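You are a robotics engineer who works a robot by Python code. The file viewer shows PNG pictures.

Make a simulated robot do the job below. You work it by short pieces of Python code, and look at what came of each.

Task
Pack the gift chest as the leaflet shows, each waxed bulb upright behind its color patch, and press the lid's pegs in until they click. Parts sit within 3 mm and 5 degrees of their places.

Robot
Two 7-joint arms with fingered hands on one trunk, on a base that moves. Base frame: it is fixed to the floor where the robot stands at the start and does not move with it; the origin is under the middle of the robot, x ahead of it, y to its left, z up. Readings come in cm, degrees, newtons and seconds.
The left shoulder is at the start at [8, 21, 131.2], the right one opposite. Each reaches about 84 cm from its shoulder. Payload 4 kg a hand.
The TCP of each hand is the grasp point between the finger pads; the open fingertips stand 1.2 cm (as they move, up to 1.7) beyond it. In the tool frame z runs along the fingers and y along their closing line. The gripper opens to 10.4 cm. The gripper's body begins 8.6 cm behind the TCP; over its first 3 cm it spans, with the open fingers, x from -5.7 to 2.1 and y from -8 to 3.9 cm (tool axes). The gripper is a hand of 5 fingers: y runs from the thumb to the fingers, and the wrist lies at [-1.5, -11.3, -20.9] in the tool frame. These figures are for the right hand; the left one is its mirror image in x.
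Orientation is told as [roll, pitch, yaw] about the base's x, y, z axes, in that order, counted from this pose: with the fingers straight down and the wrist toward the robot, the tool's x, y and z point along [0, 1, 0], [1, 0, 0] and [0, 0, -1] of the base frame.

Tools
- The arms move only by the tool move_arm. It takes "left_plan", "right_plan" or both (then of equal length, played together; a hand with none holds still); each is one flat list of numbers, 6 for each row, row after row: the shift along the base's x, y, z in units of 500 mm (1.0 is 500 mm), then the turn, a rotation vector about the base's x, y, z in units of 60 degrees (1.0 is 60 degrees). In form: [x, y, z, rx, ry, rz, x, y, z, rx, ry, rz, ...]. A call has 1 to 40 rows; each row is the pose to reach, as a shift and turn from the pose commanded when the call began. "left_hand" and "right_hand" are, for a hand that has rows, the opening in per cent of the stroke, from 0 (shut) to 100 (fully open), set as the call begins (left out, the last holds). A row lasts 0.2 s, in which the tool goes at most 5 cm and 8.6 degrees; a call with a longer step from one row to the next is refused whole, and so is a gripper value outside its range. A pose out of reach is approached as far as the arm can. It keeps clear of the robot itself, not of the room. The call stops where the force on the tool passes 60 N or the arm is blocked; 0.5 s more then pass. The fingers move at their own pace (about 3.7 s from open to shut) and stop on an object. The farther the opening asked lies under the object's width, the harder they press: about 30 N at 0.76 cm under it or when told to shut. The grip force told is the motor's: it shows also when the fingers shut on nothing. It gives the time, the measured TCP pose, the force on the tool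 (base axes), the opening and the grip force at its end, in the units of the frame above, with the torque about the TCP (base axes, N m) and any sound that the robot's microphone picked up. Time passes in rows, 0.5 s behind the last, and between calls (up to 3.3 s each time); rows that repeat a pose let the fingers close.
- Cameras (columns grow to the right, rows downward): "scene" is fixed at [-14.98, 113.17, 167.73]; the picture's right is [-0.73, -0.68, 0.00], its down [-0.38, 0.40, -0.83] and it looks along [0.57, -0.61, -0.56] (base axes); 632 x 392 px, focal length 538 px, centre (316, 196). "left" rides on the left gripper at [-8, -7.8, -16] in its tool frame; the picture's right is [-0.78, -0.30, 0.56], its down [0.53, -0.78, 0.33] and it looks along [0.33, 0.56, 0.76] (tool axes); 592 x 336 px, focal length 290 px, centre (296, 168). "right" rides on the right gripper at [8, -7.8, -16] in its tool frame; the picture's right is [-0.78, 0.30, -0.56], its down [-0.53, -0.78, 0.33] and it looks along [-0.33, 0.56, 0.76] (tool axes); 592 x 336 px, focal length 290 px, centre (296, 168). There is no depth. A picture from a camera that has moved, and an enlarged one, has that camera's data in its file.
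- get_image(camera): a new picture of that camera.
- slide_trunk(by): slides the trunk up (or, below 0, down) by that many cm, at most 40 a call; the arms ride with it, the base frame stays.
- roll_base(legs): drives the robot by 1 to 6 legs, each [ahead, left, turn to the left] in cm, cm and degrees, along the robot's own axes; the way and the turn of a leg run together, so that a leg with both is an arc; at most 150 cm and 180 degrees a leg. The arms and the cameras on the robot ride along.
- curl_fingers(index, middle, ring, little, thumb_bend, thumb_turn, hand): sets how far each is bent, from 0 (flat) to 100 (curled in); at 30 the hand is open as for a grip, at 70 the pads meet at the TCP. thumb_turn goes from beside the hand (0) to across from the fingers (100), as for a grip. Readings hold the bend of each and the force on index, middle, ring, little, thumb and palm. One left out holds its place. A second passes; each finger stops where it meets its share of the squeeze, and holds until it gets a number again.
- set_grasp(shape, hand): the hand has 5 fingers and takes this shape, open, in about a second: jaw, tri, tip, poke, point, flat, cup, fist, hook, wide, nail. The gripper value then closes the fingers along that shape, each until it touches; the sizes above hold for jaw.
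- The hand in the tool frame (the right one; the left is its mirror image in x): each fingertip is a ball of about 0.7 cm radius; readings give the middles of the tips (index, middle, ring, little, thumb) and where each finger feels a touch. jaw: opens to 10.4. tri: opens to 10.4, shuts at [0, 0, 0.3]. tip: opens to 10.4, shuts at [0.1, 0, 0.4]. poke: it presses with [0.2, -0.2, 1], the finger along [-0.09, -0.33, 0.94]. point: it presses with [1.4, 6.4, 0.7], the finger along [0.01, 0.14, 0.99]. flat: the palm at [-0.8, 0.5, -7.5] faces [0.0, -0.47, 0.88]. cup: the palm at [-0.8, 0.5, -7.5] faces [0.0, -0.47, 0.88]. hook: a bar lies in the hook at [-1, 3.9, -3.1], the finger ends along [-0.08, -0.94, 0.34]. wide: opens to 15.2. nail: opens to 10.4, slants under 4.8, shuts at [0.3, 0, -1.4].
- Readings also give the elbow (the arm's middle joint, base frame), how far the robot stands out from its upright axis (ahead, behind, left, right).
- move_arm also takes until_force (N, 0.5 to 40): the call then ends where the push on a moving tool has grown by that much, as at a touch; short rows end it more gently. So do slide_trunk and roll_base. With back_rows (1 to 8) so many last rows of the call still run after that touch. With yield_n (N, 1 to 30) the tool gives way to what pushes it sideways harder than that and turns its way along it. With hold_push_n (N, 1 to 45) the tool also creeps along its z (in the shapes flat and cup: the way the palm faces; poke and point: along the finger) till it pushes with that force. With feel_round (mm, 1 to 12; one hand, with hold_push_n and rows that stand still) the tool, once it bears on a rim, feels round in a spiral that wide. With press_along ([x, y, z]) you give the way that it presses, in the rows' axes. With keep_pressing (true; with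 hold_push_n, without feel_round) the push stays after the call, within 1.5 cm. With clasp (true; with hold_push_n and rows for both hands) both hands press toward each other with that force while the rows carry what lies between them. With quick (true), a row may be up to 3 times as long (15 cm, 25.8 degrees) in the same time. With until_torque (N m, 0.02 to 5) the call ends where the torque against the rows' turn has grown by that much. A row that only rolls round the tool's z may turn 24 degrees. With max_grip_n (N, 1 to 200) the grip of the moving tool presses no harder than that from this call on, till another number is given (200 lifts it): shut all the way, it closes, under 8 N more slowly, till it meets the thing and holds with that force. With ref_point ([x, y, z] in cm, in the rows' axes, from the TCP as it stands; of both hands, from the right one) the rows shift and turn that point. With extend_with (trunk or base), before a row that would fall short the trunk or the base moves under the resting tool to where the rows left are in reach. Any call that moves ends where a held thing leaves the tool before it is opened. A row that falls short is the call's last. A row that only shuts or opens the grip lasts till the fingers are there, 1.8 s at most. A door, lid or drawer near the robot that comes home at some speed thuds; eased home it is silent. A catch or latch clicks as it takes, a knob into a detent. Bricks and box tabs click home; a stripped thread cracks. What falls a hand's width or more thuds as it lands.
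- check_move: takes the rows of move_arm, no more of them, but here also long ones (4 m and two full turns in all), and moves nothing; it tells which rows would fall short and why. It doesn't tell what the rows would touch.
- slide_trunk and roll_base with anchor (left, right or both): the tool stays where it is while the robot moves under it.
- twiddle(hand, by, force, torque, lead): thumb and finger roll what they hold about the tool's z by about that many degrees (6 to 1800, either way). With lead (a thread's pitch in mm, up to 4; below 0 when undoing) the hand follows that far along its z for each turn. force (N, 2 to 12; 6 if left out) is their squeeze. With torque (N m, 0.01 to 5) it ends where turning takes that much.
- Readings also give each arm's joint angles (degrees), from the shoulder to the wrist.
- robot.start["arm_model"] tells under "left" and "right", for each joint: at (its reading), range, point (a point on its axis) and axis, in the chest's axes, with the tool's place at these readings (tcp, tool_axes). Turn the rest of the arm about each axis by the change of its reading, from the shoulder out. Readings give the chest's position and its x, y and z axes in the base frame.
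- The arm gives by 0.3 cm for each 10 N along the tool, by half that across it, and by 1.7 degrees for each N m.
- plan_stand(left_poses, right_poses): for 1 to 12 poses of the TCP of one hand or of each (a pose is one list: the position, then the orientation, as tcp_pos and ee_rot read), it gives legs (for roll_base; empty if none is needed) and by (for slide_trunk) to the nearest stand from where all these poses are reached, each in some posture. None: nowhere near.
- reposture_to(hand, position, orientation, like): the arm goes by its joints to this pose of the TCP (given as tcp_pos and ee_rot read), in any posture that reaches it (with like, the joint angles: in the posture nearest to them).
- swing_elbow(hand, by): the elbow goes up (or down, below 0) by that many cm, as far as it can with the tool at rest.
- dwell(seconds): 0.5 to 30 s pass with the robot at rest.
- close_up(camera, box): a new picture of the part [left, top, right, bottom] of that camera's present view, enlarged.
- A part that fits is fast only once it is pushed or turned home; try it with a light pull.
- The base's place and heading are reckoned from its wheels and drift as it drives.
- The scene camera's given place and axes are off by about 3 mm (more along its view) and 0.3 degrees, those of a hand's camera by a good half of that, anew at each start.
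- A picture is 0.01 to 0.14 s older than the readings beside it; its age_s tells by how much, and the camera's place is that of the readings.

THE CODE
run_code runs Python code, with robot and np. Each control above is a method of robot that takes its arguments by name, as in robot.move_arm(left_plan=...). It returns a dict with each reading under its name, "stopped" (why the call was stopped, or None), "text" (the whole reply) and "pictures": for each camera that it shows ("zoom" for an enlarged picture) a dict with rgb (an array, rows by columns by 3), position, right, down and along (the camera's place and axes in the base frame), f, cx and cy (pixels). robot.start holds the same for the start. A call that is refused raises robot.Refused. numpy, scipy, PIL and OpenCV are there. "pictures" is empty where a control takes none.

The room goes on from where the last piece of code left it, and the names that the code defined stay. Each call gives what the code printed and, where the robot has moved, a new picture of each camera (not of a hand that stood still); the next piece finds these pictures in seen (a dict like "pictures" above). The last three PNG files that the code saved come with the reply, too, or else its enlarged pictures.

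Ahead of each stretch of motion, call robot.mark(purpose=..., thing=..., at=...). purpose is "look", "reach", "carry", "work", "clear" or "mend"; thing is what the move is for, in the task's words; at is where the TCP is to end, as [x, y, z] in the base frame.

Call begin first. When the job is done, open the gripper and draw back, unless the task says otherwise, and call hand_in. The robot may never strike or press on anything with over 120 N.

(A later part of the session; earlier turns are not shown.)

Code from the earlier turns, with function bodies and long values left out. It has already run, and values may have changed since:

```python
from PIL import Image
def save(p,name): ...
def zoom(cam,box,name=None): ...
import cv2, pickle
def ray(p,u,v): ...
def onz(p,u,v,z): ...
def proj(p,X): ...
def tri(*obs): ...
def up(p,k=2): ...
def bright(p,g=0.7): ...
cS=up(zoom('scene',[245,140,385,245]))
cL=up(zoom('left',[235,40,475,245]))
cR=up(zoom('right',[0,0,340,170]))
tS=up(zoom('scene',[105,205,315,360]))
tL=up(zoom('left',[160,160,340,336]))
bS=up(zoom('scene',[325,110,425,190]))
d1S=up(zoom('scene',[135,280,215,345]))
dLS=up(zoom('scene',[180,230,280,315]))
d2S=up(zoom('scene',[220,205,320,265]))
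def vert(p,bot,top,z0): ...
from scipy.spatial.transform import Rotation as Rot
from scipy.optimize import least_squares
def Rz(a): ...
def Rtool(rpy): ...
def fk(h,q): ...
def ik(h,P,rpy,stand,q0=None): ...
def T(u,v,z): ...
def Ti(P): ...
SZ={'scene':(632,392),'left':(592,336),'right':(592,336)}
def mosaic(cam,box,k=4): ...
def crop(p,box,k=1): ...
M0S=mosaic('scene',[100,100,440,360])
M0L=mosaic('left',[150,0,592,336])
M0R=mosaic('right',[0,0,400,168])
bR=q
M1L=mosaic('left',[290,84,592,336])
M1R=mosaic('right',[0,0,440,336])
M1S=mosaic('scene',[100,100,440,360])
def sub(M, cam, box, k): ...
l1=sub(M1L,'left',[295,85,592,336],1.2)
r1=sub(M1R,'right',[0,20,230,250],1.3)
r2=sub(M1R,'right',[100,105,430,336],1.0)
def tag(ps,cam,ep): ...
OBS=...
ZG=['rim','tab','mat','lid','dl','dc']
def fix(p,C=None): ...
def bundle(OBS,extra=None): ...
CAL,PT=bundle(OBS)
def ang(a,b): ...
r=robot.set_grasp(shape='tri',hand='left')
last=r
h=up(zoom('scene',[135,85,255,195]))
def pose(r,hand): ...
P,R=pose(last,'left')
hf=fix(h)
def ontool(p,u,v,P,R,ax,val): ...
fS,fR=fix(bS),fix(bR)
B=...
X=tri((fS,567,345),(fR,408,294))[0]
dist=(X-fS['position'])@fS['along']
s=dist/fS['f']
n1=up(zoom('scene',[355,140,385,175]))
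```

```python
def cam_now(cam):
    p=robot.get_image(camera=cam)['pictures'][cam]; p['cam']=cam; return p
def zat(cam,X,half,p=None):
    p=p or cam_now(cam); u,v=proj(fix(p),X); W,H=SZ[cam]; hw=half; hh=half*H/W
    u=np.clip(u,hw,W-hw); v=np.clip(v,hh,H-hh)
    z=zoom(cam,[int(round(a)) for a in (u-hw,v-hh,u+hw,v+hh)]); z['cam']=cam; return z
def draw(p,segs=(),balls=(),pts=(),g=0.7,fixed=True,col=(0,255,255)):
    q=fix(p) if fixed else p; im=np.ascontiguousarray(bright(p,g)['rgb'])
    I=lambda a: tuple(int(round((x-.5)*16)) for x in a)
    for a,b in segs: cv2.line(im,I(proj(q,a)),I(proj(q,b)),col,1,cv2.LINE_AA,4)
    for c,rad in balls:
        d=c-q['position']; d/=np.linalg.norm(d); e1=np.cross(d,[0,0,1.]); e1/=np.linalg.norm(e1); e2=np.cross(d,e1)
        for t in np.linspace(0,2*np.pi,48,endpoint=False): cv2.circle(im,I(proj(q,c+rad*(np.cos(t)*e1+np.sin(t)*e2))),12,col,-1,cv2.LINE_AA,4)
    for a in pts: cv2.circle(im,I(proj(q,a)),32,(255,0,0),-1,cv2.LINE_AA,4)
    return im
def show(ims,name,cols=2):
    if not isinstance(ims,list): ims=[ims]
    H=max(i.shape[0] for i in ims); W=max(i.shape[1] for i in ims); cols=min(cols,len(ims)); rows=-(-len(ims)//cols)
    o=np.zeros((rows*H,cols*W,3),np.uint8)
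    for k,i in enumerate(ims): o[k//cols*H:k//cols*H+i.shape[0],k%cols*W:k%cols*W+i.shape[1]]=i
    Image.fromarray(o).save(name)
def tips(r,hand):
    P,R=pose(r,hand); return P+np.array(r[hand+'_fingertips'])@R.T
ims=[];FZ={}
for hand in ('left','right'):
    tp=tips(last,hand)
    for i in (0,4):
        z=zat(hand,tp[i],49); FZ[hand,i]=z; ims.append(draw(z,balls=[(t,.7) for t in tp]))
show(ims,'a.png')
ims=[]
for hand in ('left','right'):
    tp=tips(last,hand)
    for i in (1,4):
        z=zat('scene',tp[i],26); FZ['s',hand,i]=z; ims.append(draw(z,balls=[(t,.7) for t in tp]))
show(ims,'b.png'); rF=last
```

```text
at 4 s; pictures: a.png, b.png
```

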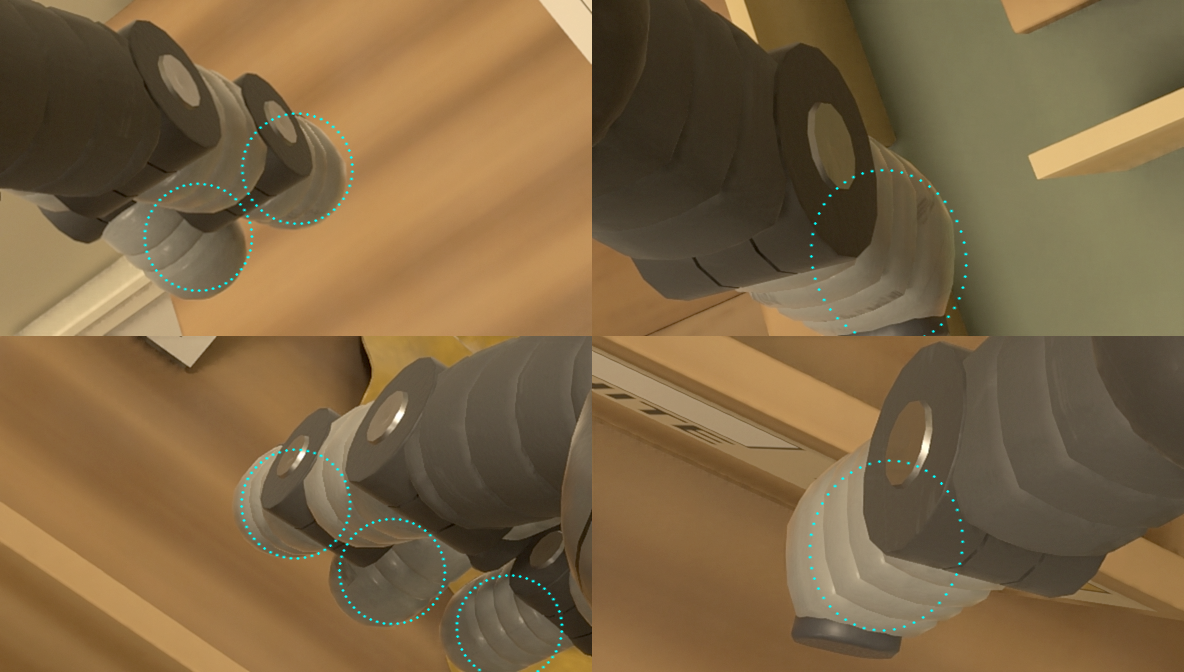

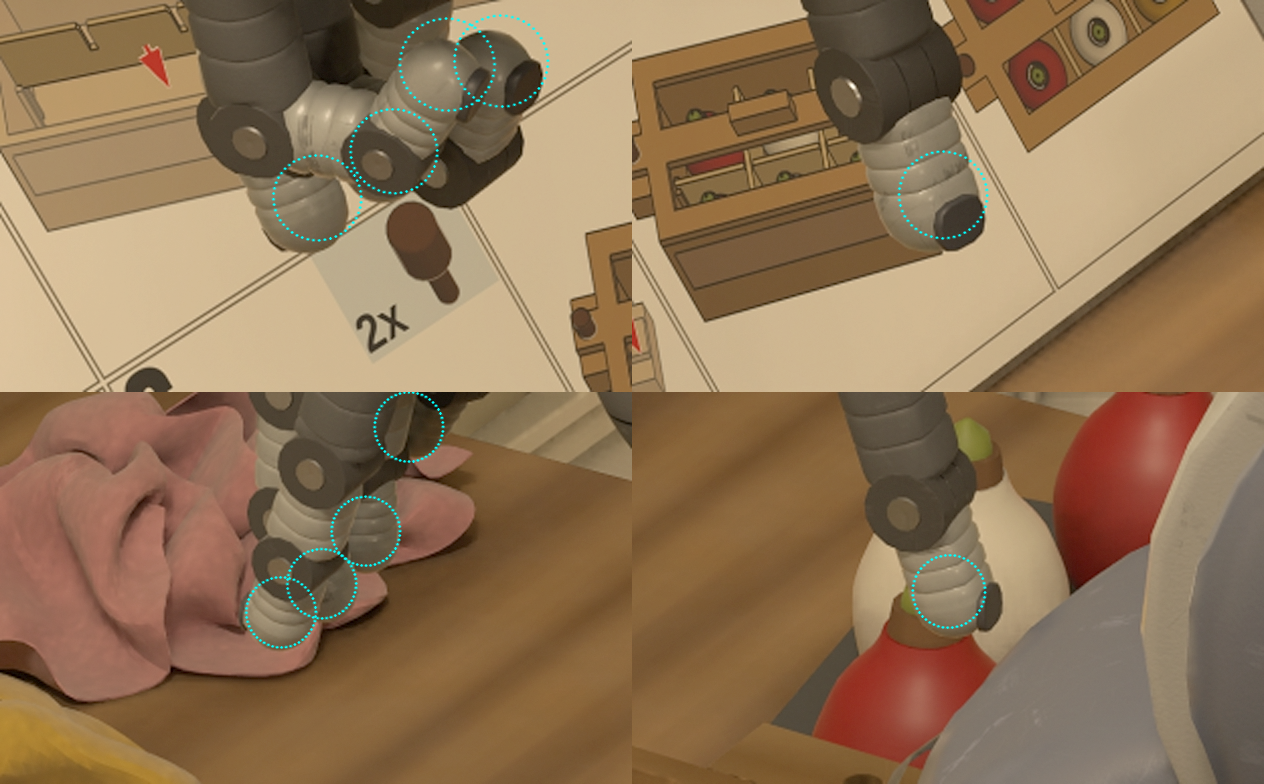

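```python
tl,tr=tips(rF,'left'),tips(rF,'right')
FO=[(FZ['left',0],tl[0],292,174,3),(FZ['left',0],tl[1],192,245,3),(FZ['right',0],tr[0],288,165,3),(FZ['right',0],tr[1],384,238,3),
(FZ['s','left',1],tl[1],305,209,8),(FZ['s','left',1],tl[2],493,73,8),(FZ['s','left',4],tl[4],295,202,8),(FZ['s','right',1],tr[0],281,220,6),(FZ['s','right',4],tr[4],317,204,6)]
def extra(C,X): return np.concatenate([(proj(fix(p,C),P)-[u,v])/s for p,P,u,v,s in FO])
CAL0,PT0=CAL,PT
CAL,PT=bundle(OBS,extra); print(extra(CAL,PT))
for a,b in [('holeL','holeR'),('topFL','topFR'),('topBL','topFL'),('lidHL','lidHR'),('dL_LB','dL_RB'),('dL_LF','dL_RF'),('d2_BL','d2_FL')]: print(a,b,ang(PT[a],PT[b]),(PT[a]+PT[b])/2)
for hand in ('left','right'):
    p=cam_now(hand); P,R=pose(last,hand); print(R.T@(p['position']-P), np.round(R.T@p['right'],4).tolist(),np.round(R.T@p['along'],4).tolist())
```

```text
holeL [66.42 37.62 92.35] [0.6 0.5 0.3]
holeR [71.53 11.15 92.35] [0.2 1.  0.6]
topFL [58.42 34.71 92.35] [0.5 2.2 0.8]
topBL [74.86 37.89 92.35] [0.5 0.2]
inBL [74.12 36.84 92.35] [3.9 1.6]
inFL [59.52 34.03 92.35] [2.3 0.5 2.6]
topFR [63.03 10.9  92.35] [0.3 1.  1.2 0.3]
topBR [79.47 14.06 92.35] [0.4 0.6]
earLF [62.73 38.17 92.35] [0.3 0.2]
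earLB [69.59 39.52 92.35] [2.4 0.8 0.6]
botFR [63.1  10.87 81.92] [1.4 0.9 1.1]
botFL [58.45 34.64 81.93] [0.5 2.8 1.4]
floorBR [78.5  14.66 82.67] [1.3 1.4]
matFL [61.1   0.53 82.51] [0.7 1.6 1.2]
gmFR [55.12 40.33 82.52] [2.2 2.2 1. ]
gmBR [85.44 46.41 82.52] [3.6 1.7 0.5]
gmBL [78.64 80.79 82.51] [0.8 0.5]
lidHR [75.53 48.22 84.64] [1.3 0.8 0.6 0.6]
lidHL [70.36 74.65 84.64] [0.4 0.5]
lidFR [67.05 47.88 84.63] [0.5 0.7]
lidFL [62.35 71.71 84.63] [0.8 1. ]
lidBL [78.74 75.   84.63] [0.8 0.4]
lidBR [83.43 51.14 84.63] [2.1 0.7 0.5]
tabRB [77.34 47.24 84.63] [1.6 2.1 0.2]
dL_LB [59.54 70.46 88.66] [0.4 0.4]
dL_LF [59.07 70.36 88.66] [1.3 1.4]
dL_RB [63.83 48.63 88.66] [0.5 0.4 0.9]
dL_RF [63.38 48.54 88.66] [0.5 0.4 0.5]
d2_BL [70.66 44.51 88.26] [0.7 0.5 0.3]
d2_BR [70.75 44.04 88.25] [0.5 0.3 0.1 4.5]
d2_FL [56.34 41.69 88.26] [0.3 0.3]
d2_FR [56.45 41.23 88.26] [1.1 1.1]
d1_BL [67.26 78.19 88.26] [0.6 1. ]
d1_BR [67.37 77.69 88.26] [0.8 1.5]
peg1 [66.72 -7.57 86.39] [0.3 0.2]
{'scene': array([-0.03, -0.08,  0.56, -0.02, -0.04,  0.09]), 'left': array([ 0.08, -0.2 , -0.14,  0.  , -0.08, -0.16]), 'right': array([-0.03,  0.07,  0.  ,  0.05,  0.05, -0.02]), 'drift': array([-0.3 , -0.03,  0.18])} {'rim': np.float64(92.35), 'tab': np.float64(81.92), 'mat': np.float64(82.52), 'lid': np.float64(84.63), 'dl': np.float64(88.66), 'dc': np.float64(88.26)} 36.4274008815769
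[[ 0.01 -0.   -0.01  0.03  0.02  0.  ]
 [-0.01 -0.    0.   -0.03 -0.03 -0.02]
 [-0.01 -0.01 -0.    0.04 -0.02 -0.01]
 [ 0.    0.01  0.   -0.04  0.02  0.01]]
[-0.23  0.44  0.23 -0.51  0.02  0.85  0.19 -1.    0.46 -0.49 -0.07 -0.61
  1.14  0.1  -0.38  0.83 -0.19  0.09]
holeL holeR (np.float64(100.92987430041042), np.float64(26.956731187704552)) [68.98 24.38 92.35]
topFL topFR (np.float64(100.95673675521088), np.float64(24.24724128174123)) [60.72 22.8  92.35]
topBL topFL (np.float64(10.951008970422642), np.float64(16.746577550981296)) [66.64 36.3  92.35]
lidHL lidHR (np.float64(101.08365693536751), np.float64(26.93338134077225)) [72.95 61.43 84.64]
dL_LB dL_RB (np.float64(101.11470405605876), np.float64(22.248705643987808)) [61.69 59.54 88.66]
dL_LF dL_RF (np.float64(101.17342450904957), np.float64(22.236586693200376)) [61.23 59.45 88.66]
d2_BL d2_FL (np.float64(11.160303519795873), np.float64(14.593392450393257)) [63.5  43.1  88.26]
[ -7.94  -7.68 -15.94] [-0.7758, -0.2956, 0.5575] [0.3357, 0.5548, 0.7611]
[  8.07  -7.88 -16.03] [-0.7769, 0.2943, -0.5566] [-0.335, 0.5553, 0.7612]
at 4 s; pictures: none, as the robot has not moved
```

```python
from scipy.spatial.transform import Slerp
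def path(P0,R0_,wps,vmax=4.0,rmax=7.5,rad=4.0,n=None):
    """wps: list of (pos, R or None). rounded corners, eased timing. returns list of (P,R)"""
    Ps=[np.array(P0,float)];Rs=[R0_]
    for p,R in wps: Ps.append(np.array(p,float)); Rs.append(Rs[-1] if R is None else R)
    V=np.array([np.r_[p,np.degrees(Rot.from_matrix(R@R0_.T).as_rotvec())] for p,R in zip(Ps,Rs)])
    pts=[V[0]]
    for i in range(1,len(V)-1):
        la=np.linalg.norm(V[i,:3]-V[i-1,:3]); lb=np.linalg.norm(V[i+1,:3]-V[i,:3])
        a=V[i]+(V[i-1]-V[i])*min(rad/max(la,1e-6),.5); b=V[i]+(V[i+1]-V[i])*min(rad/max(lb,1e-6),.5)
        for t in np.linspace(0,1,12): pts.append((1-t)**2*a+2*t*(1-t)*V[i]+t*t*b)
    pts.append(V[-1]); pts=np.array(pts); d=np.diff(pts,axis=0)
    s=np.r_[0,np.cumsum(np.maximum(np.linalg.norm(d[:,:3],axis=1)/vmax,np.linalg.norm(d[:,3:],axis=1)/rmax)+1e-9)]
    def prof(n):
        k=np.arange(n)+.5; return np.minimum(1,np.minimum(k,n-k)/2.5)
    m=2
    while prof(m).sum()<s[-1]: m+=1
    m=max(m,n or 0); w=prof(m); ss=np.cumsum(w)/w.sum()*s[-1]
    out=np.stack([np.interp(ss,s,pts[:,j]) for j in range(6)],1)
    out[:,:3]=(out[:,:3]-P0)/50; out[:,3:]/=60
    return out
def brief(r,hands=('left','right')):
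    print('t',r['t'],'stopped',r['stopped'])
    for hd in hands: print(' ',hd,r[hd+'_tcp_pos'],r[hd+'_ee_rot'],'F',r[hd+'_ft_force'],'M',r[hd+'_moment'],'gap',r[hd+'_finger_gap'],'grip',r[hd+'_finger_force'],r[hd+'_finger forces'],'\n   tips',r[hd+'_fingertips'],'q',r[hd+'_joint angles'])
    known=set(robot.start.keys())
    for k in r:
        if k not in known: print('  ',k,r[k])
    print('  ',r['text'].splitlines()[-1])
def go(left=None,right=None,vmax=4.0,rad=4.0,n=None,hold=0,check=False,quiet=False,**kw):
    global last
    W={h:w for h,w in (('left',left),('right',right)) if w is not None}
    m=max(len(path(*pose(last,h),w,vmax,rad=rad,n=n)) for h,w in W.items())
    a={}
    for h,w in W.items():
        rows=path(*pose(last,h),w,vmax,rad=rad,n=m); rows=np.vstack([rows]+[rows[-1:]]*hold); a[h+'_plan']=[float(x) for x in rows.ravel()]
    if check: print(m,robot.check_move(**a)['text']); return
    last=robot.move_arm(**a,**kw)
    if not quiet: brief(last,list(W))
    return last
def rel(hand,d=(0,0,0),rv=(0,0,0),n=3,hold=0,quiet=False,**kw):
    global last
    e=np.r_[np.array(d,float)/50,np.array(rv,float)/60]; rows=[e*(i+1)/n for i in range(n)]+[e]*hold
    last=robot.move_arm(**{hand+'_plan':[float(x) for x in np.ravel(rows)]},**kw)
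    if not quiet: brief(last,[hand])
    return last
def mark(purpose,thing,at): robot.mark(purpose=purpose,thing=thing,at=[round(float(a),2) for a in at])
Y=lambda yaw: Rtool([0,0,yaw])
gL=np.array([61.46,59.5,87.35])
go(left=[(gL+[0,0,3.2],Y(11.1))],right=[([69,-5,104],Y(11))],check=True)
mark('reach','long divider',gL)
go(left=[(gL+[0,0,3.2],Y(11.1))],right=[([69,-5,104],Y(11))],left_hand=28)
```

```text
11 every row is in reach
left fingertips at the last pose, as now bent (base frame): [[67.2, 59.9, 90.3], [67.0, 61.6, 90.2], [60.1, 61.9, 95.7], [59.7, 63.0, 96.2], [55.5, 58.4, 90.4]]
right fingertips at the last pose, as now bent (base frame): [[74.5, -3.4, 103.8], [74.9, -5.0, 103.7], [75.2, -6.7, 104.1], [75.3, -8.2, 106.0], [63.1, -6.2, 103.9]]
t 7.0 stopped None
  left [61.39, 59.64, 90.72] [-0.1, 0.1, 11.2] F [0.1, 1.2, -1.4] M [0.03, 0.04, 0.01] gap 2.76 grip 0.0 [0.1, 0.0, 0.0, 0.0, 0.0, 0.1] 
   tips [[-0.95, 2.23, 0.41], [0.89, 2.11, 0.36], [2.42, -0.67, -5.5], [3.61, -0.79, -6.09], [0.04, -2.27, 0.34]] q [11.5, 0.9, -8.7, 105.7, 1.9, -69.6, -2.8]
  right [69.12, -5.02, 104.0] [0.1, 0.0, 11.0] F [1.0, -0.9, -0.4] M [0.0, -0.02, -0.03] gap 10.35 grip 0.0 [0.0, 0.0, 0.1, 0.0, 0.0, 0.1] 
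   tips [[0.6, 5.75, 0.27], [-1.13, 5.89, 0.4], [-2.86, 5.92, -0.05], [-4.18, 5.69, -1.91], [0.0, -5.94, 0.17]] q [31.1, 28.2, 22.1, 105.2, 19.3, -106.9, -42.8]
   left joints allow a turn about the tool's z of [210.0, -200.0]
   right joints allow a turn about the tool's z of [230.0, -170.0]
   chest axes: [[0.9807, 0.1955, -0.0019], [-0.1955, 0.9807, 0.0006], [0.002, -0.0002, 1.0]]
at 7 s; pictures: scene, right, left
```

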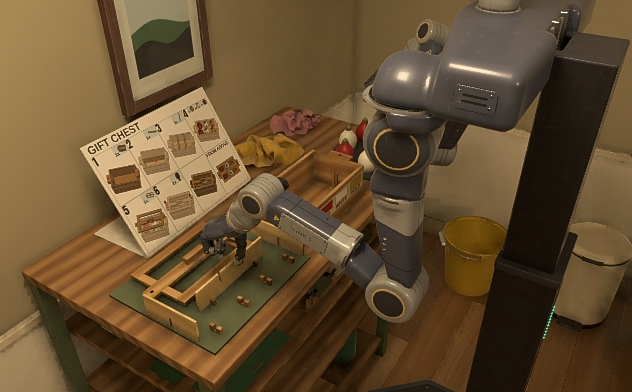

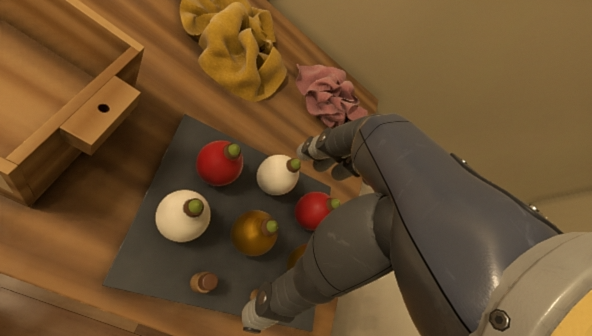

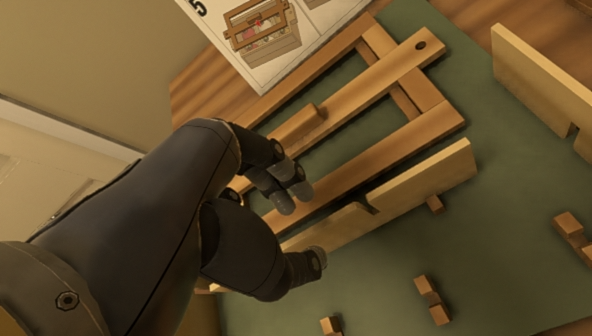

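```python
def box(lo,hi,P=np.zeros(3),R=np.eye(3)):
    c=lambda i,j,k: P+R@np.array([(lo,hi)[i][0],(lo,hi)[j][1],(lo,hi)[k][2]]); s=[]
    for a in (0,1):
        for b in (0,1): s+=[(c(0,a,b),c(1,a,b)),(c(a,0,b),c(a,1,b)),(c(a,b,0),c(a,b,1))]
    return s
HD=5.74;TD=.48
def divseg(P,R,L): return box([-TD/2,-L/2,-HD],[TD/2,L/2,0],np.array(P),R)
DL=(np.array([61.46,59.5,88.66]),Rz(11.14))
D2=(np.array([63.55,42.87,88.26]),Rz(101.15))
M2L=mosaic('left',[150,0,592,336]); M2L['cam']='left'
l2=sub(M2L,'left',[190,10,592,336],.85)
show(draw(l2,segs=divseg(*DL,22.25)+divseg(*D2,14.6),pts=[PT[k] for k in PT if k.startswith('lid')]),'a.png')
s2=up(zat('scene',DL[0],55)); show(draw(s2,segs=divseg(*DL,22.25),balls=[(t,.7) for t in tips(last,'left')]),'b.png')
M2R=mosaic('right',[0,0,440,336]); r3=sub(M2R,'right',[0,20,380,330],.9); show(draw(r3,pts=[PT[k] for k in ('holeR','topBR','topFR','botFR','matFL','peg1')]),'c.png')
```

```text
at 7 s; pictures: a.png, b.png, c.png
```

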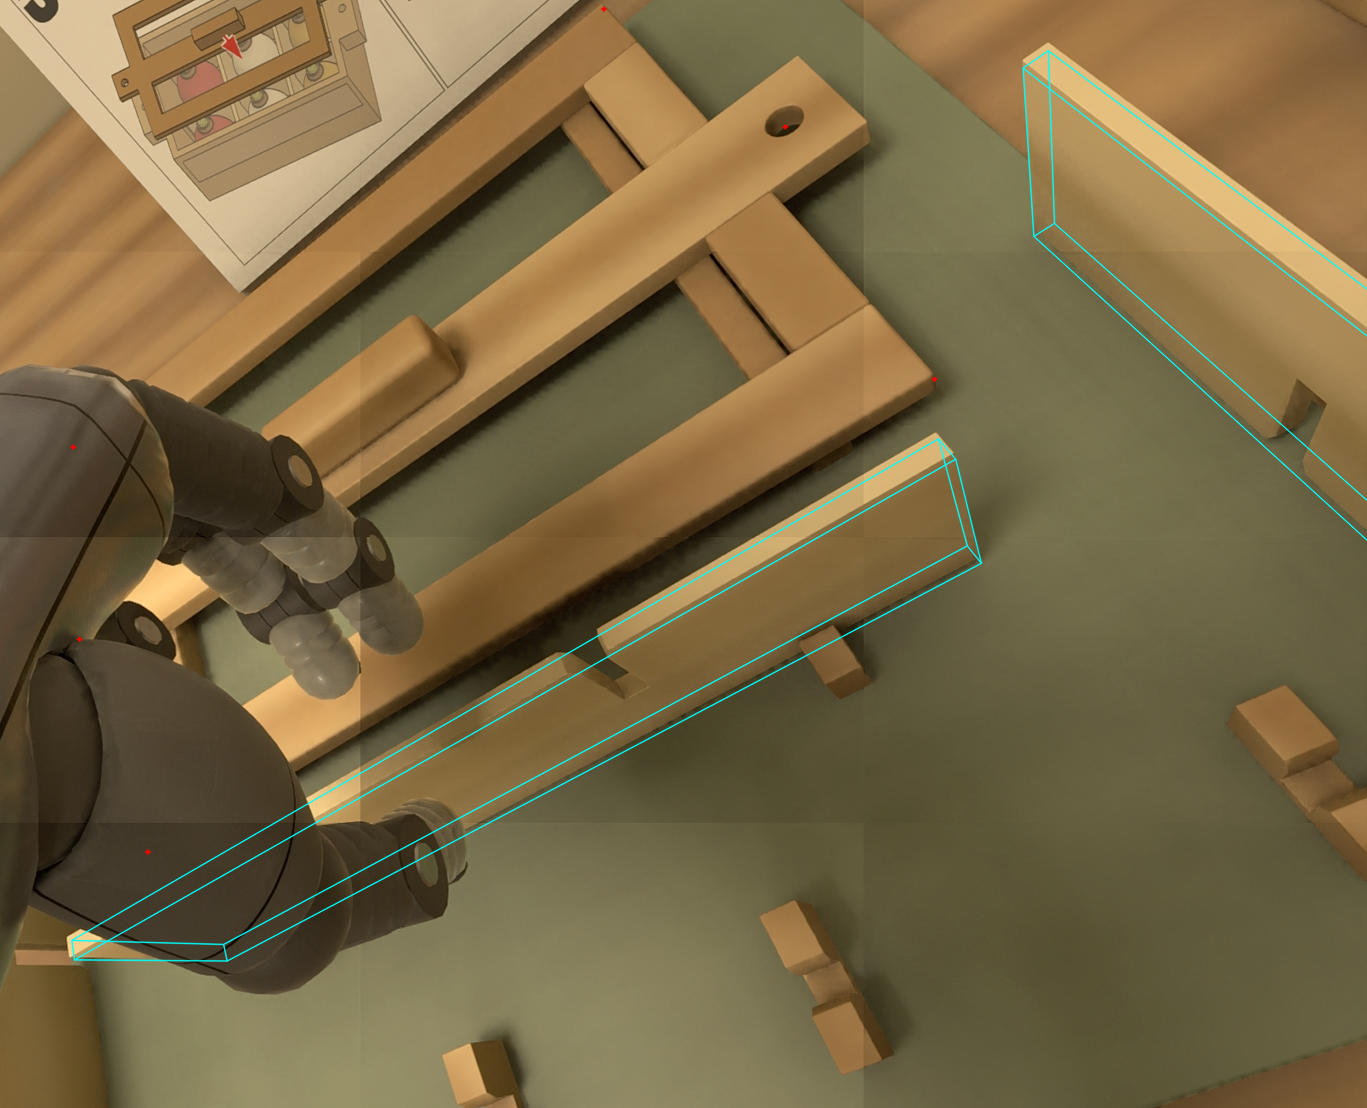

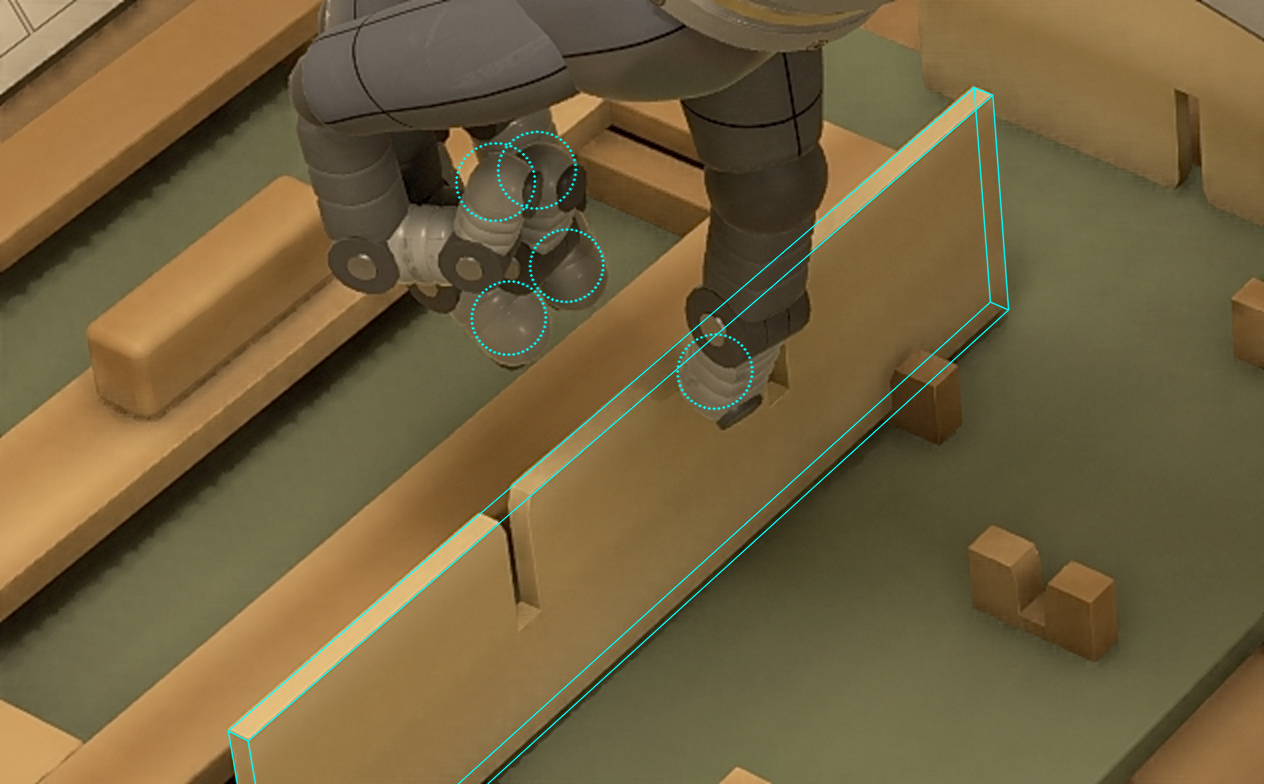

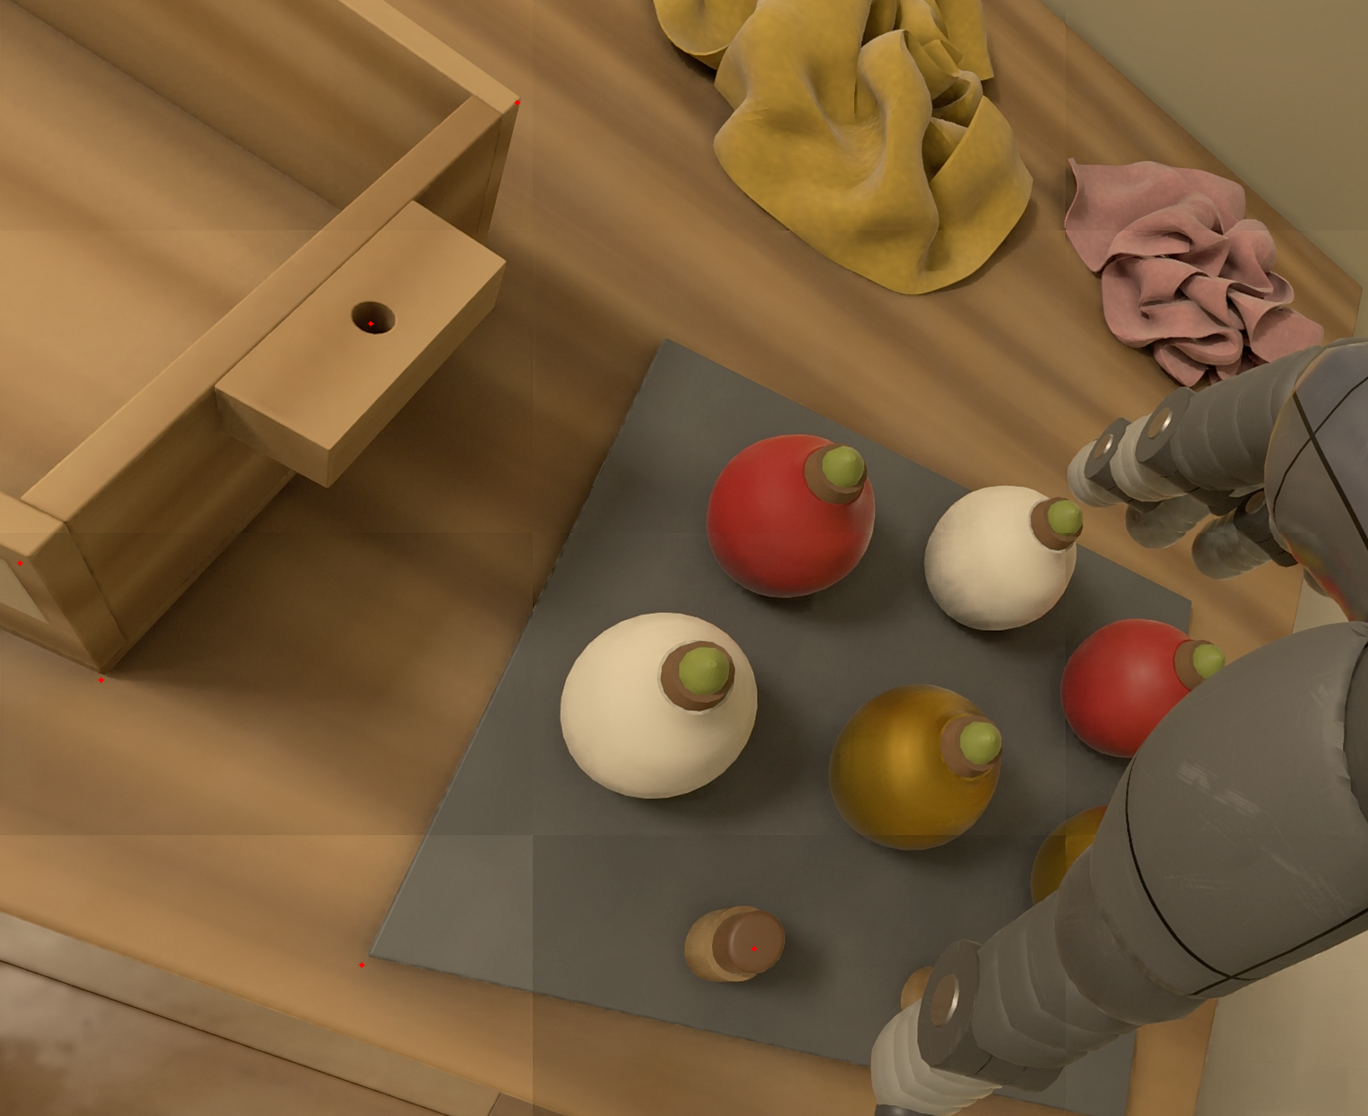

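```python
for n,o in [('lidHR',(l2,784,120.5)),('lidFR',(l2,932,374)),('tabRB',(l2,797,56)),('dL_RB',(l2,936,432)),('dL_RF',(l2,953,452)),('dL_LB',(l2,66,936)),('d2_BL',(l2,1022,60)),('d2_BR',(l2,1048,43)),
 ('holeR',(r3,373,317.5)),('topBR',(r3,518,100)),('topFR',(r3,25,557)),('botFR',(r3,107,673)),('matFL',(r3,369,955)),('peg1',(r3,757,940))]: OBS[n][1].append(o)
import inspect
VS=np.array([.07,.07,.07,.1,.1,.1])
def bundle(OBS,extra=None,rep=False):
    names=list(OBS); X0=np.array([tri(*OBS[n][1])[0] for n in names])
    key=lambda p:(p['cam'],tuple(np.round(p['position'],0).tolist()))
    views=sorted({key(p) for n in names for p,_,_ in OBS[n][1] if p['cam']!='scene'})
    z0=[np.mean([X0[i,2] for i,n in enumerate(names) if OBS[n][0]==g]) for g in ZG]
    def unpack(x):
        C={'scene':x[:6],'left':x[6:12],'right':x[12:18],'drift':x[18:21]}; k=21+len(ZG)
        return C,x[21:k],x[k:k+6*len(views)].reshape(-1,6),x[k+6*len(views):].reshape(-1,3)
    def f(x,rep=False):
        C,zg,V,X=unpack(x); cache={}
        res=[C['scene']/[.3,.3,.5,.3,.3,.3],C['left']/.17,C['right']/.17,C['drift']/[.5,.5,.5],(V/VS).ravel()]
        for i,n in enumerate(names):
            g,ob=OBS[n]; e=[]
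            for p,u,v in ob:
                if id(p) not in cache:
                    C2=dict(C)
                    if p['cam']!='scene': C2[p['cam']]=C[p['cam']]+V[views.index(key(p))]
                    cache[id(p)]=fix(p,C2)
                e.append(proj(cache[id(p)],X[i])-[u+.5,v+.5])
            res.append(np.ravel(e)/1.2)
            if g: res.append([(X[i,2]-zg[ZG.index(g)])/0.015])
            if rep: print(n,X[i],np.round(np.linalg.norm(e,axis=1),1))
        if extra: res.append(extra(C,dict(zip(names,X))))
        return np.concatenate(res)
    s=least_squares(f,np.r_[np.zeros(21),z0,np.zeros(6*len(views)),X0.ravel()],loss='soft_l1',f_scale=2)
    f(s.x,rep); C,zg,V,X=unpack(s.x); print(C,dict(zip(ZG,np.round(zg,2).tolist())),s.cost)
    for a,b in zip(views,V): print(a,b)
    return C,dict(zip(names,X))
CAL,PT=bundle(OBS,extra,True); print(extra(CAL,PT))
for a,b in [('holeL','holeR'),('topFL','topFR'),('topBL','topFL'),('lidHL','lidHR'),('dL_LB','dL_RB'),('dL_LF','dL_RF'),('d2_BL','d2_FL')]: print(a,b,ang(PT[a],PT[b]),(PT[a]+PT[b])/2)
```

```text
holeL [66.45 37.63 92.39] [0.7 0.4 0.4]
holeR [71.58 11.22 92.4 ] [0.3 1.  0.7 0.5]
topFL [58.46 34.72 92.39] [0.7 2.  0.8]
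topBL [74.89 37.9  92.39] [0.7 0.3]
inBL [74.16 36.85 92.39] [4.  1.4]
inFL [59.56 34.04 92.39] [2.1 0.5 2.7]
topFR [63.07 10.95 92.39] [0.5 0.6 1.7 0.2 0.4]
topBR [79.49 14.1  92.39] [1.1 0.1 1. ]
earLF [62.77 38.18 92.39] [0.5 0.3]
earLB [69.62 39.53 92.4 ] [2.3 0.8 0.6]
botFR [63.19 10.92 81.97] [1.6 0.7 0.9 0.3]
botFL [58.5  34.65 81.97] [0.5 2.7 1.4]
floorBR [78.55 14.7  82.71] [1.  1.1]
matFL [61.22  0.57 82.54] [0.5 0.9 1.8 1.1]
gmFR [55.17 40.34 82.56] [2.5 2.2 0.9]
gmBR [85.49 46.43 82.55] [3.9 1.6 0.5]
gmBL [78.64 80.77 82.55] [0.6 0.3]
lidHR [75.57 48.22 84.68] [1.1 1.  0.5 0.6 0.6]
lidHL [70.37 74.62 84.68] [0.4 0.5]
lidFR [67.09 47.89 84.67] [0.4 0.7 0.5]
lidFL [62.37 71.67 84.67] [0.8 1. ]
lidBL [78.75 74.98 84.67] [0.7 0.4]
lidBR [83.47 51.15 84.68] [2.1 0.5 0.5]
tabRB [77.37 47.25 84.68] [1.4 2.1 0.3 0.8]
dL_LB [59.57 70.43 88.7 ] [0.6 0.2 0.6]
dL_LF [59.1  70.33 88.7 ] [1.3 1.3]
dL_RB [63.87 48.63 88.7 ] [0.8 0.6 0.7 0.5]
dL_RF [63.42 48.54 88.7 ] [0.5 0.2 0.6 0.2]
d2_BL [70.7  44.52 88.3 ] [0.5 0.4 0.4 0.4]
d2_BR [70.79 44.05 88.3 ] [0.5 0.6 0.2 4.5 0.5]
d2_FL [56.39 41.69 88.3 ] [0.3 0.3]
d2_FR [56.5  41.23 88.3 ] [1.2 1.1]
d1_BL [67.26 78.16 88.3 ] [0.6 1.1]
d1_BR [67.37 77.65 88.3 ] [0.8 1.5]
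peg1 [66.82 -7.51 86.44] [0.3 0.1 0.1]
{'scene': array([-0.02, -0.07,  0.72,  0.  , -0.04,  0.12]), 'left': array([ 0.08, -0.18, -0.09,  0.03, -0.09, -0.21]), 'right': array([-0.02,  0.06, -0.03,  0.03,  0.05, -0.02]), 'drift': array([-0.25, -0.05,  0.25])} {'rim': 92.39, 'tab': 81.97, 'mat': 82.55, 'lid': 84.68, 'dl': 88.7, 'dc': 88.3} 56.35218252168056
('left', (42.0, 17.0, 128.0)) [ 0.02  0.01 -0.03  0.05  0.01  0.03]
('left', (55.0, 50.0, 107.0)) [ 0.05  0.05  0.04 -0.04  0.03 -0.06]
('left', (58.0, 55.0, 128.0)) [-0.01 -0.03 -0.02 -0.05 -0.04 -0.04]
('right', (33.0, -3.0, 124.0)) [-0.01 -0.02 -0.    0.09  0.01 -0.06]
('right', (54.0, 33.0, 124.0)) [-0.   -0.    0.05  0.01  0.05  0.02]
('right', (60.0, 1.0, 120.0)) [ 0.    0.03 -0.06 -0.08 -0.05  0.03]
[-0.34  0.2   0.05 -0.73 -0.04  0.96  0.09 -0.92  0.37 -0.33 -0.19 -0.48
  1.09  0.29  0.01  1.    0.28  0.29]
holeL holeR (np.float64(100.9870780212784), np.float64(26.90440156431818)) [69.02 24.42 92.39]
topFL topFR (np.float64(100.96595423117614), np.float64(24.208836688679323)) [60.77 22.84 92.39]
topBL topFL (np.float64(10.96145819828734), np.float64(16.73476351146442)) [66.68 36.31 92.39]
lidHL lidHR (np.float64(101.14792713546377), np.float64(26.90847909977736)) [72.97 61.42 84.68]
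dL_LB dL_RB (np.float64(101.17365710204051), np.float64(22.222797351595943)) [61.72 59.53 88.7 ]
dL_LF dL_RF (np.float64(101.22853588876401), np.float64(22.209600417931714)) [61.26 59.43 88.7 ]
d2_BL d2_FL (np.float64(11.169332335798945), np.float64(14.585794700000475)) [63.54 43.11 88.3 ]
at 7 s; pictures: none, as the robot has not moved
```

```python
DL=(np.array([61.49,59.48,88.70]),Rz(11.2))
gL=np.array([61.52,59.5,87.4])
go(left=[(gL,Y(11.2))],vmax=2)
r=rel('left',n=1,hold=1,left_hand=0,max_grip_n=20)
M3L=mosaic('left',[150,84,592,336]); l3=sub(M3L,'left',[190,84,592,336],.85)
show(draw(l3,segs=divseg(*DL,22.22),balls=[(t,.7) for t in tips(last,'left')]),'a.png')
s3=up(zat('scene',DL[0]-[0,0,2],66)); show(draw(s3,segs=divseg(*DL,22.22)),'b.png')
```

```text
t 8.2 stopped None
  left [61.44, 59.47, 87.37] [0.3, 0.0, 11.3] F [0.7, 0.2, -0.1] M [0.01, -0.01, 0.0] gap 2.76 grip 0.0 [0.0, 0.1, 0.0, 0.0, 0.0, 0.0] 
   tips [[-0.95, 2.23, 0.41], [0.89, 2.11, 0.36], [2.42, -0.67, -5.5], [3.61, -0.79, -6.09], [0.04, -2.27, 0.34]] q [11.2, -1.1, -8.8, 100.9, 1.3, -62.6, -2.8]
   left joints allow a turn about the tool's z of [200.0, -190.0]
   chest axes: [[0.9807, 0.1955, -0.0018], [-0.1955, 0.9807, 0.0006], [0.0019, -0.0002, 1.0]]
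t 10.3 stopped None
  left [61.46, 59.46, 87.39] [0.3, -0.2, 11.2] F [0.6, -0.3, -0.1] M [0.03, 0.01, -0.04] gap 0.0 grip 19.8 [9.0, 11.3, 0.0, 0.0, 19.9, 0.1] 
   tips [[-0.7, 0.74, 0.41], [0.69, 0.65, 0.44], [2.46, -0.72, -6.17], [3.57, -0.74, -6.82], [-0.14, -0.69, 0.31]] q [11.2, -1.1, -8.8, 100.9, 1.3, -62.6, -2.8]
   left_mean force [-0.01, -0.11, 0.15]
   left_touch [[-0.68, 0.25, 0.4], [0.71, 0.33, 0.52], None, None, [-0.09, -0.14, 0.27]]
   right_mean force [0.07, 0.06, 0.19]
   left joints allow a turn about the tool's z of [200.0, -190.0]
   chest axes: [[0.9807, 0.1955, -0.0019], [-0.1955, 0.9807, 0.0006], [0.002, -0.0002, 1.0]]
at 10 s; pictures: scene, left, a.png, b.png
```

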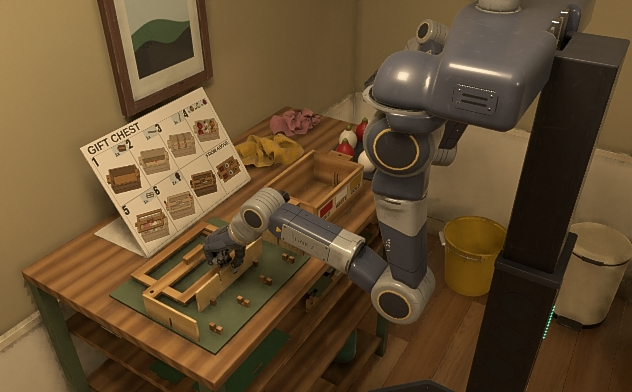

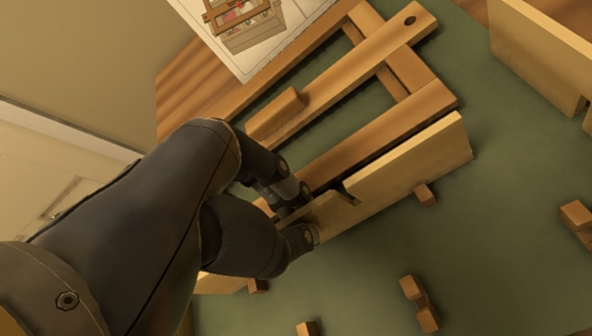

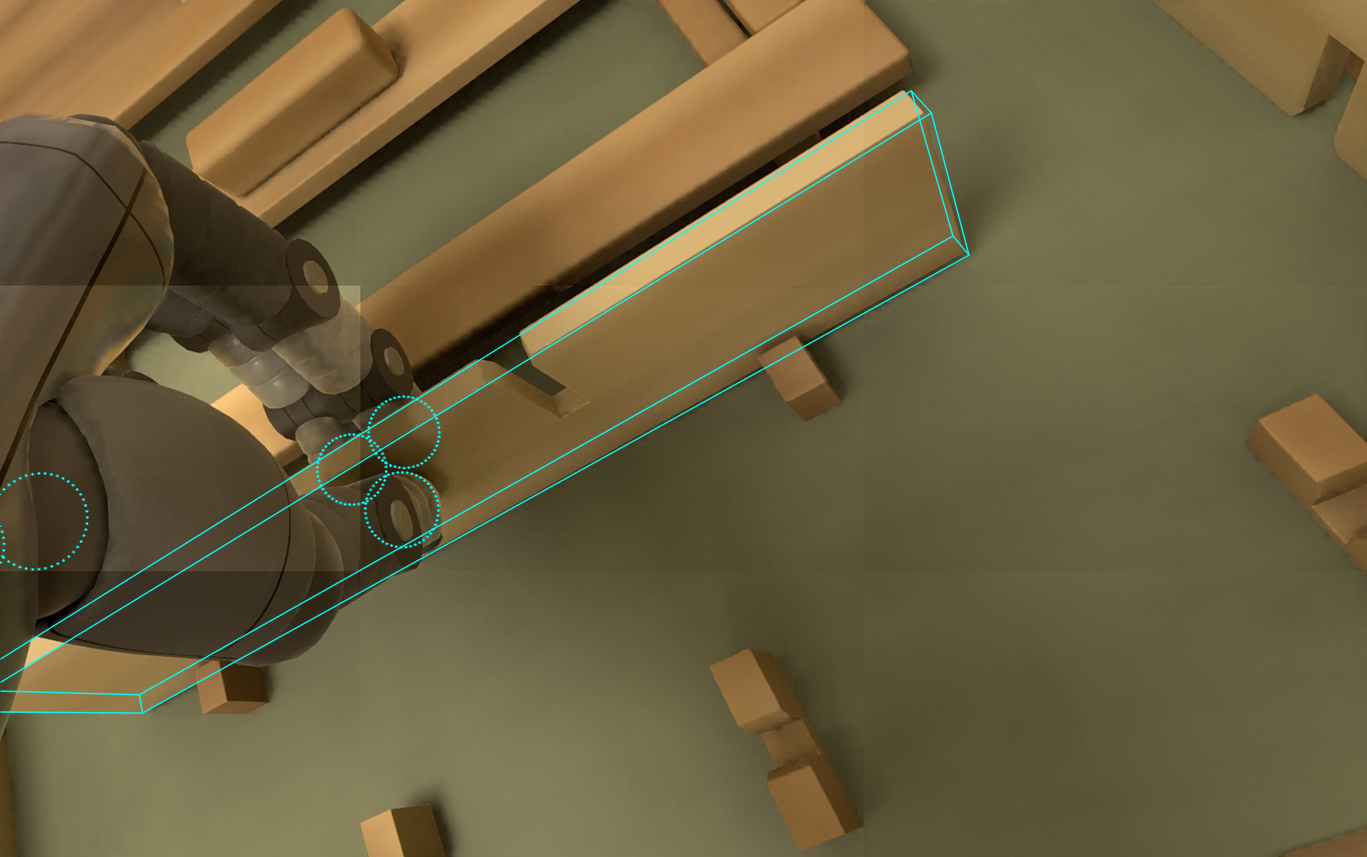

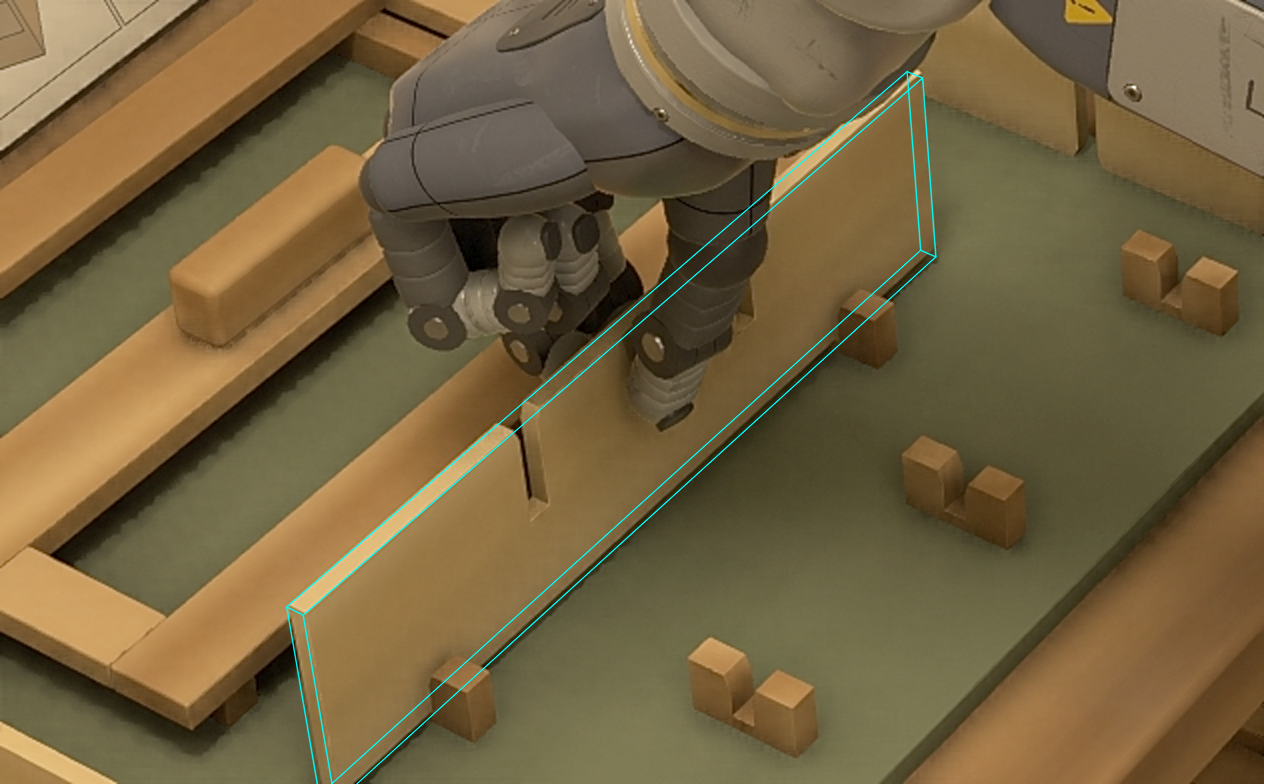

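```python
CH=np.array([69.0,24.42,92.39]); CY=10.97
w=[([61.46,59.46,99.5],Y(11.2)),([69.0,24.42,99.5],Y(11.0)),([69.0,24.42,97.6],Y(11.0))]
go(left=w,check=True)
mark('carry','long divider',[69.0,24.42,87.2])
go(left=w)
rel_=last
M4L=mosaic('left',[150,0,592,336]); l4=sub(M4L,'left',[170,0,592,336],.8)
def chestseg(C=None,yaw=None):
    C=CH if C is None else C; R=Rz(CY if yaw is None else yaw)
    s=[]
    for a,b in ((8.37,12.105),(7.47,11.2)):
        c=[C+R@[i*a,j*b,0] for i,j in ((1,1),(1,-1),(-1,-1),(-1,1))]; s+=[(c[i],c[(i+1)%4]) for i in range(4)]
    return s
P,R=pose(last,'left'); Dn=(P+[0.03,0.02,1.31],Rz(11))
show(draw(l4,segs=divseg(*Dn,22.22)+chestseg()),'a.png')
s4=up(zat('scene',Dn[0]-[0,0,4],66)); show(draw(s4,segs=divseg(*Dn,22.22)),'b.png')
M4R=mosaic('right',[0,0,148,168]); r4=up(M4R,1.5); show(draw(r4,segs=divseg(*Dn,22.22)+chestseg()),'c.png')
```

```text
15 every row is in reach
left fingertips at the last pose, as now bent (base frame): [[69.8, 23.8, 97.1], [69.6, 25.2, 97.1], [67.8, 26.7, 103.7], [67.6, 27.8, 104.3], [68.3, 24.2, 97.2]]
t 13.8 stopped None
  left [68.94, 24.36, 97.47] [-0.1, 0.0, 10.9] F [-0.5, -0.3, -0.2] M [-0.03, -0.01, 0.02] gap 0.0 grip 20.2 [8.3, 10.7, 0.1, 0.1, 18.8, 0.0] 
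   tips [[-0.92, 0.67, 0.41], [1.2, 0.65, 0.38], [2.56, -0.53, -6.6], [3.7, -0.5, -6.95], [0.21, -0.68, 0.34]] q [-34.8, 40.0, -28.1, 73.4, -13.8, -89.7, 57.5]
   left_touch [[-0.89, 0.32, 0.42], [1.21, 0.2, 0.46], None, None, [0.19, -0.19, 0.34]]
   left joints allow a turn about the tool's z of [150.0, -80.0]
   chest axes: [[0.9807, 0.1955, -0.0022], [-0.1955, 0.9807, 0.0012], [0.0024, -0.0007, 1.0]]
at 14 s; pictures: scene, left, a.png, b.png, c.png
```

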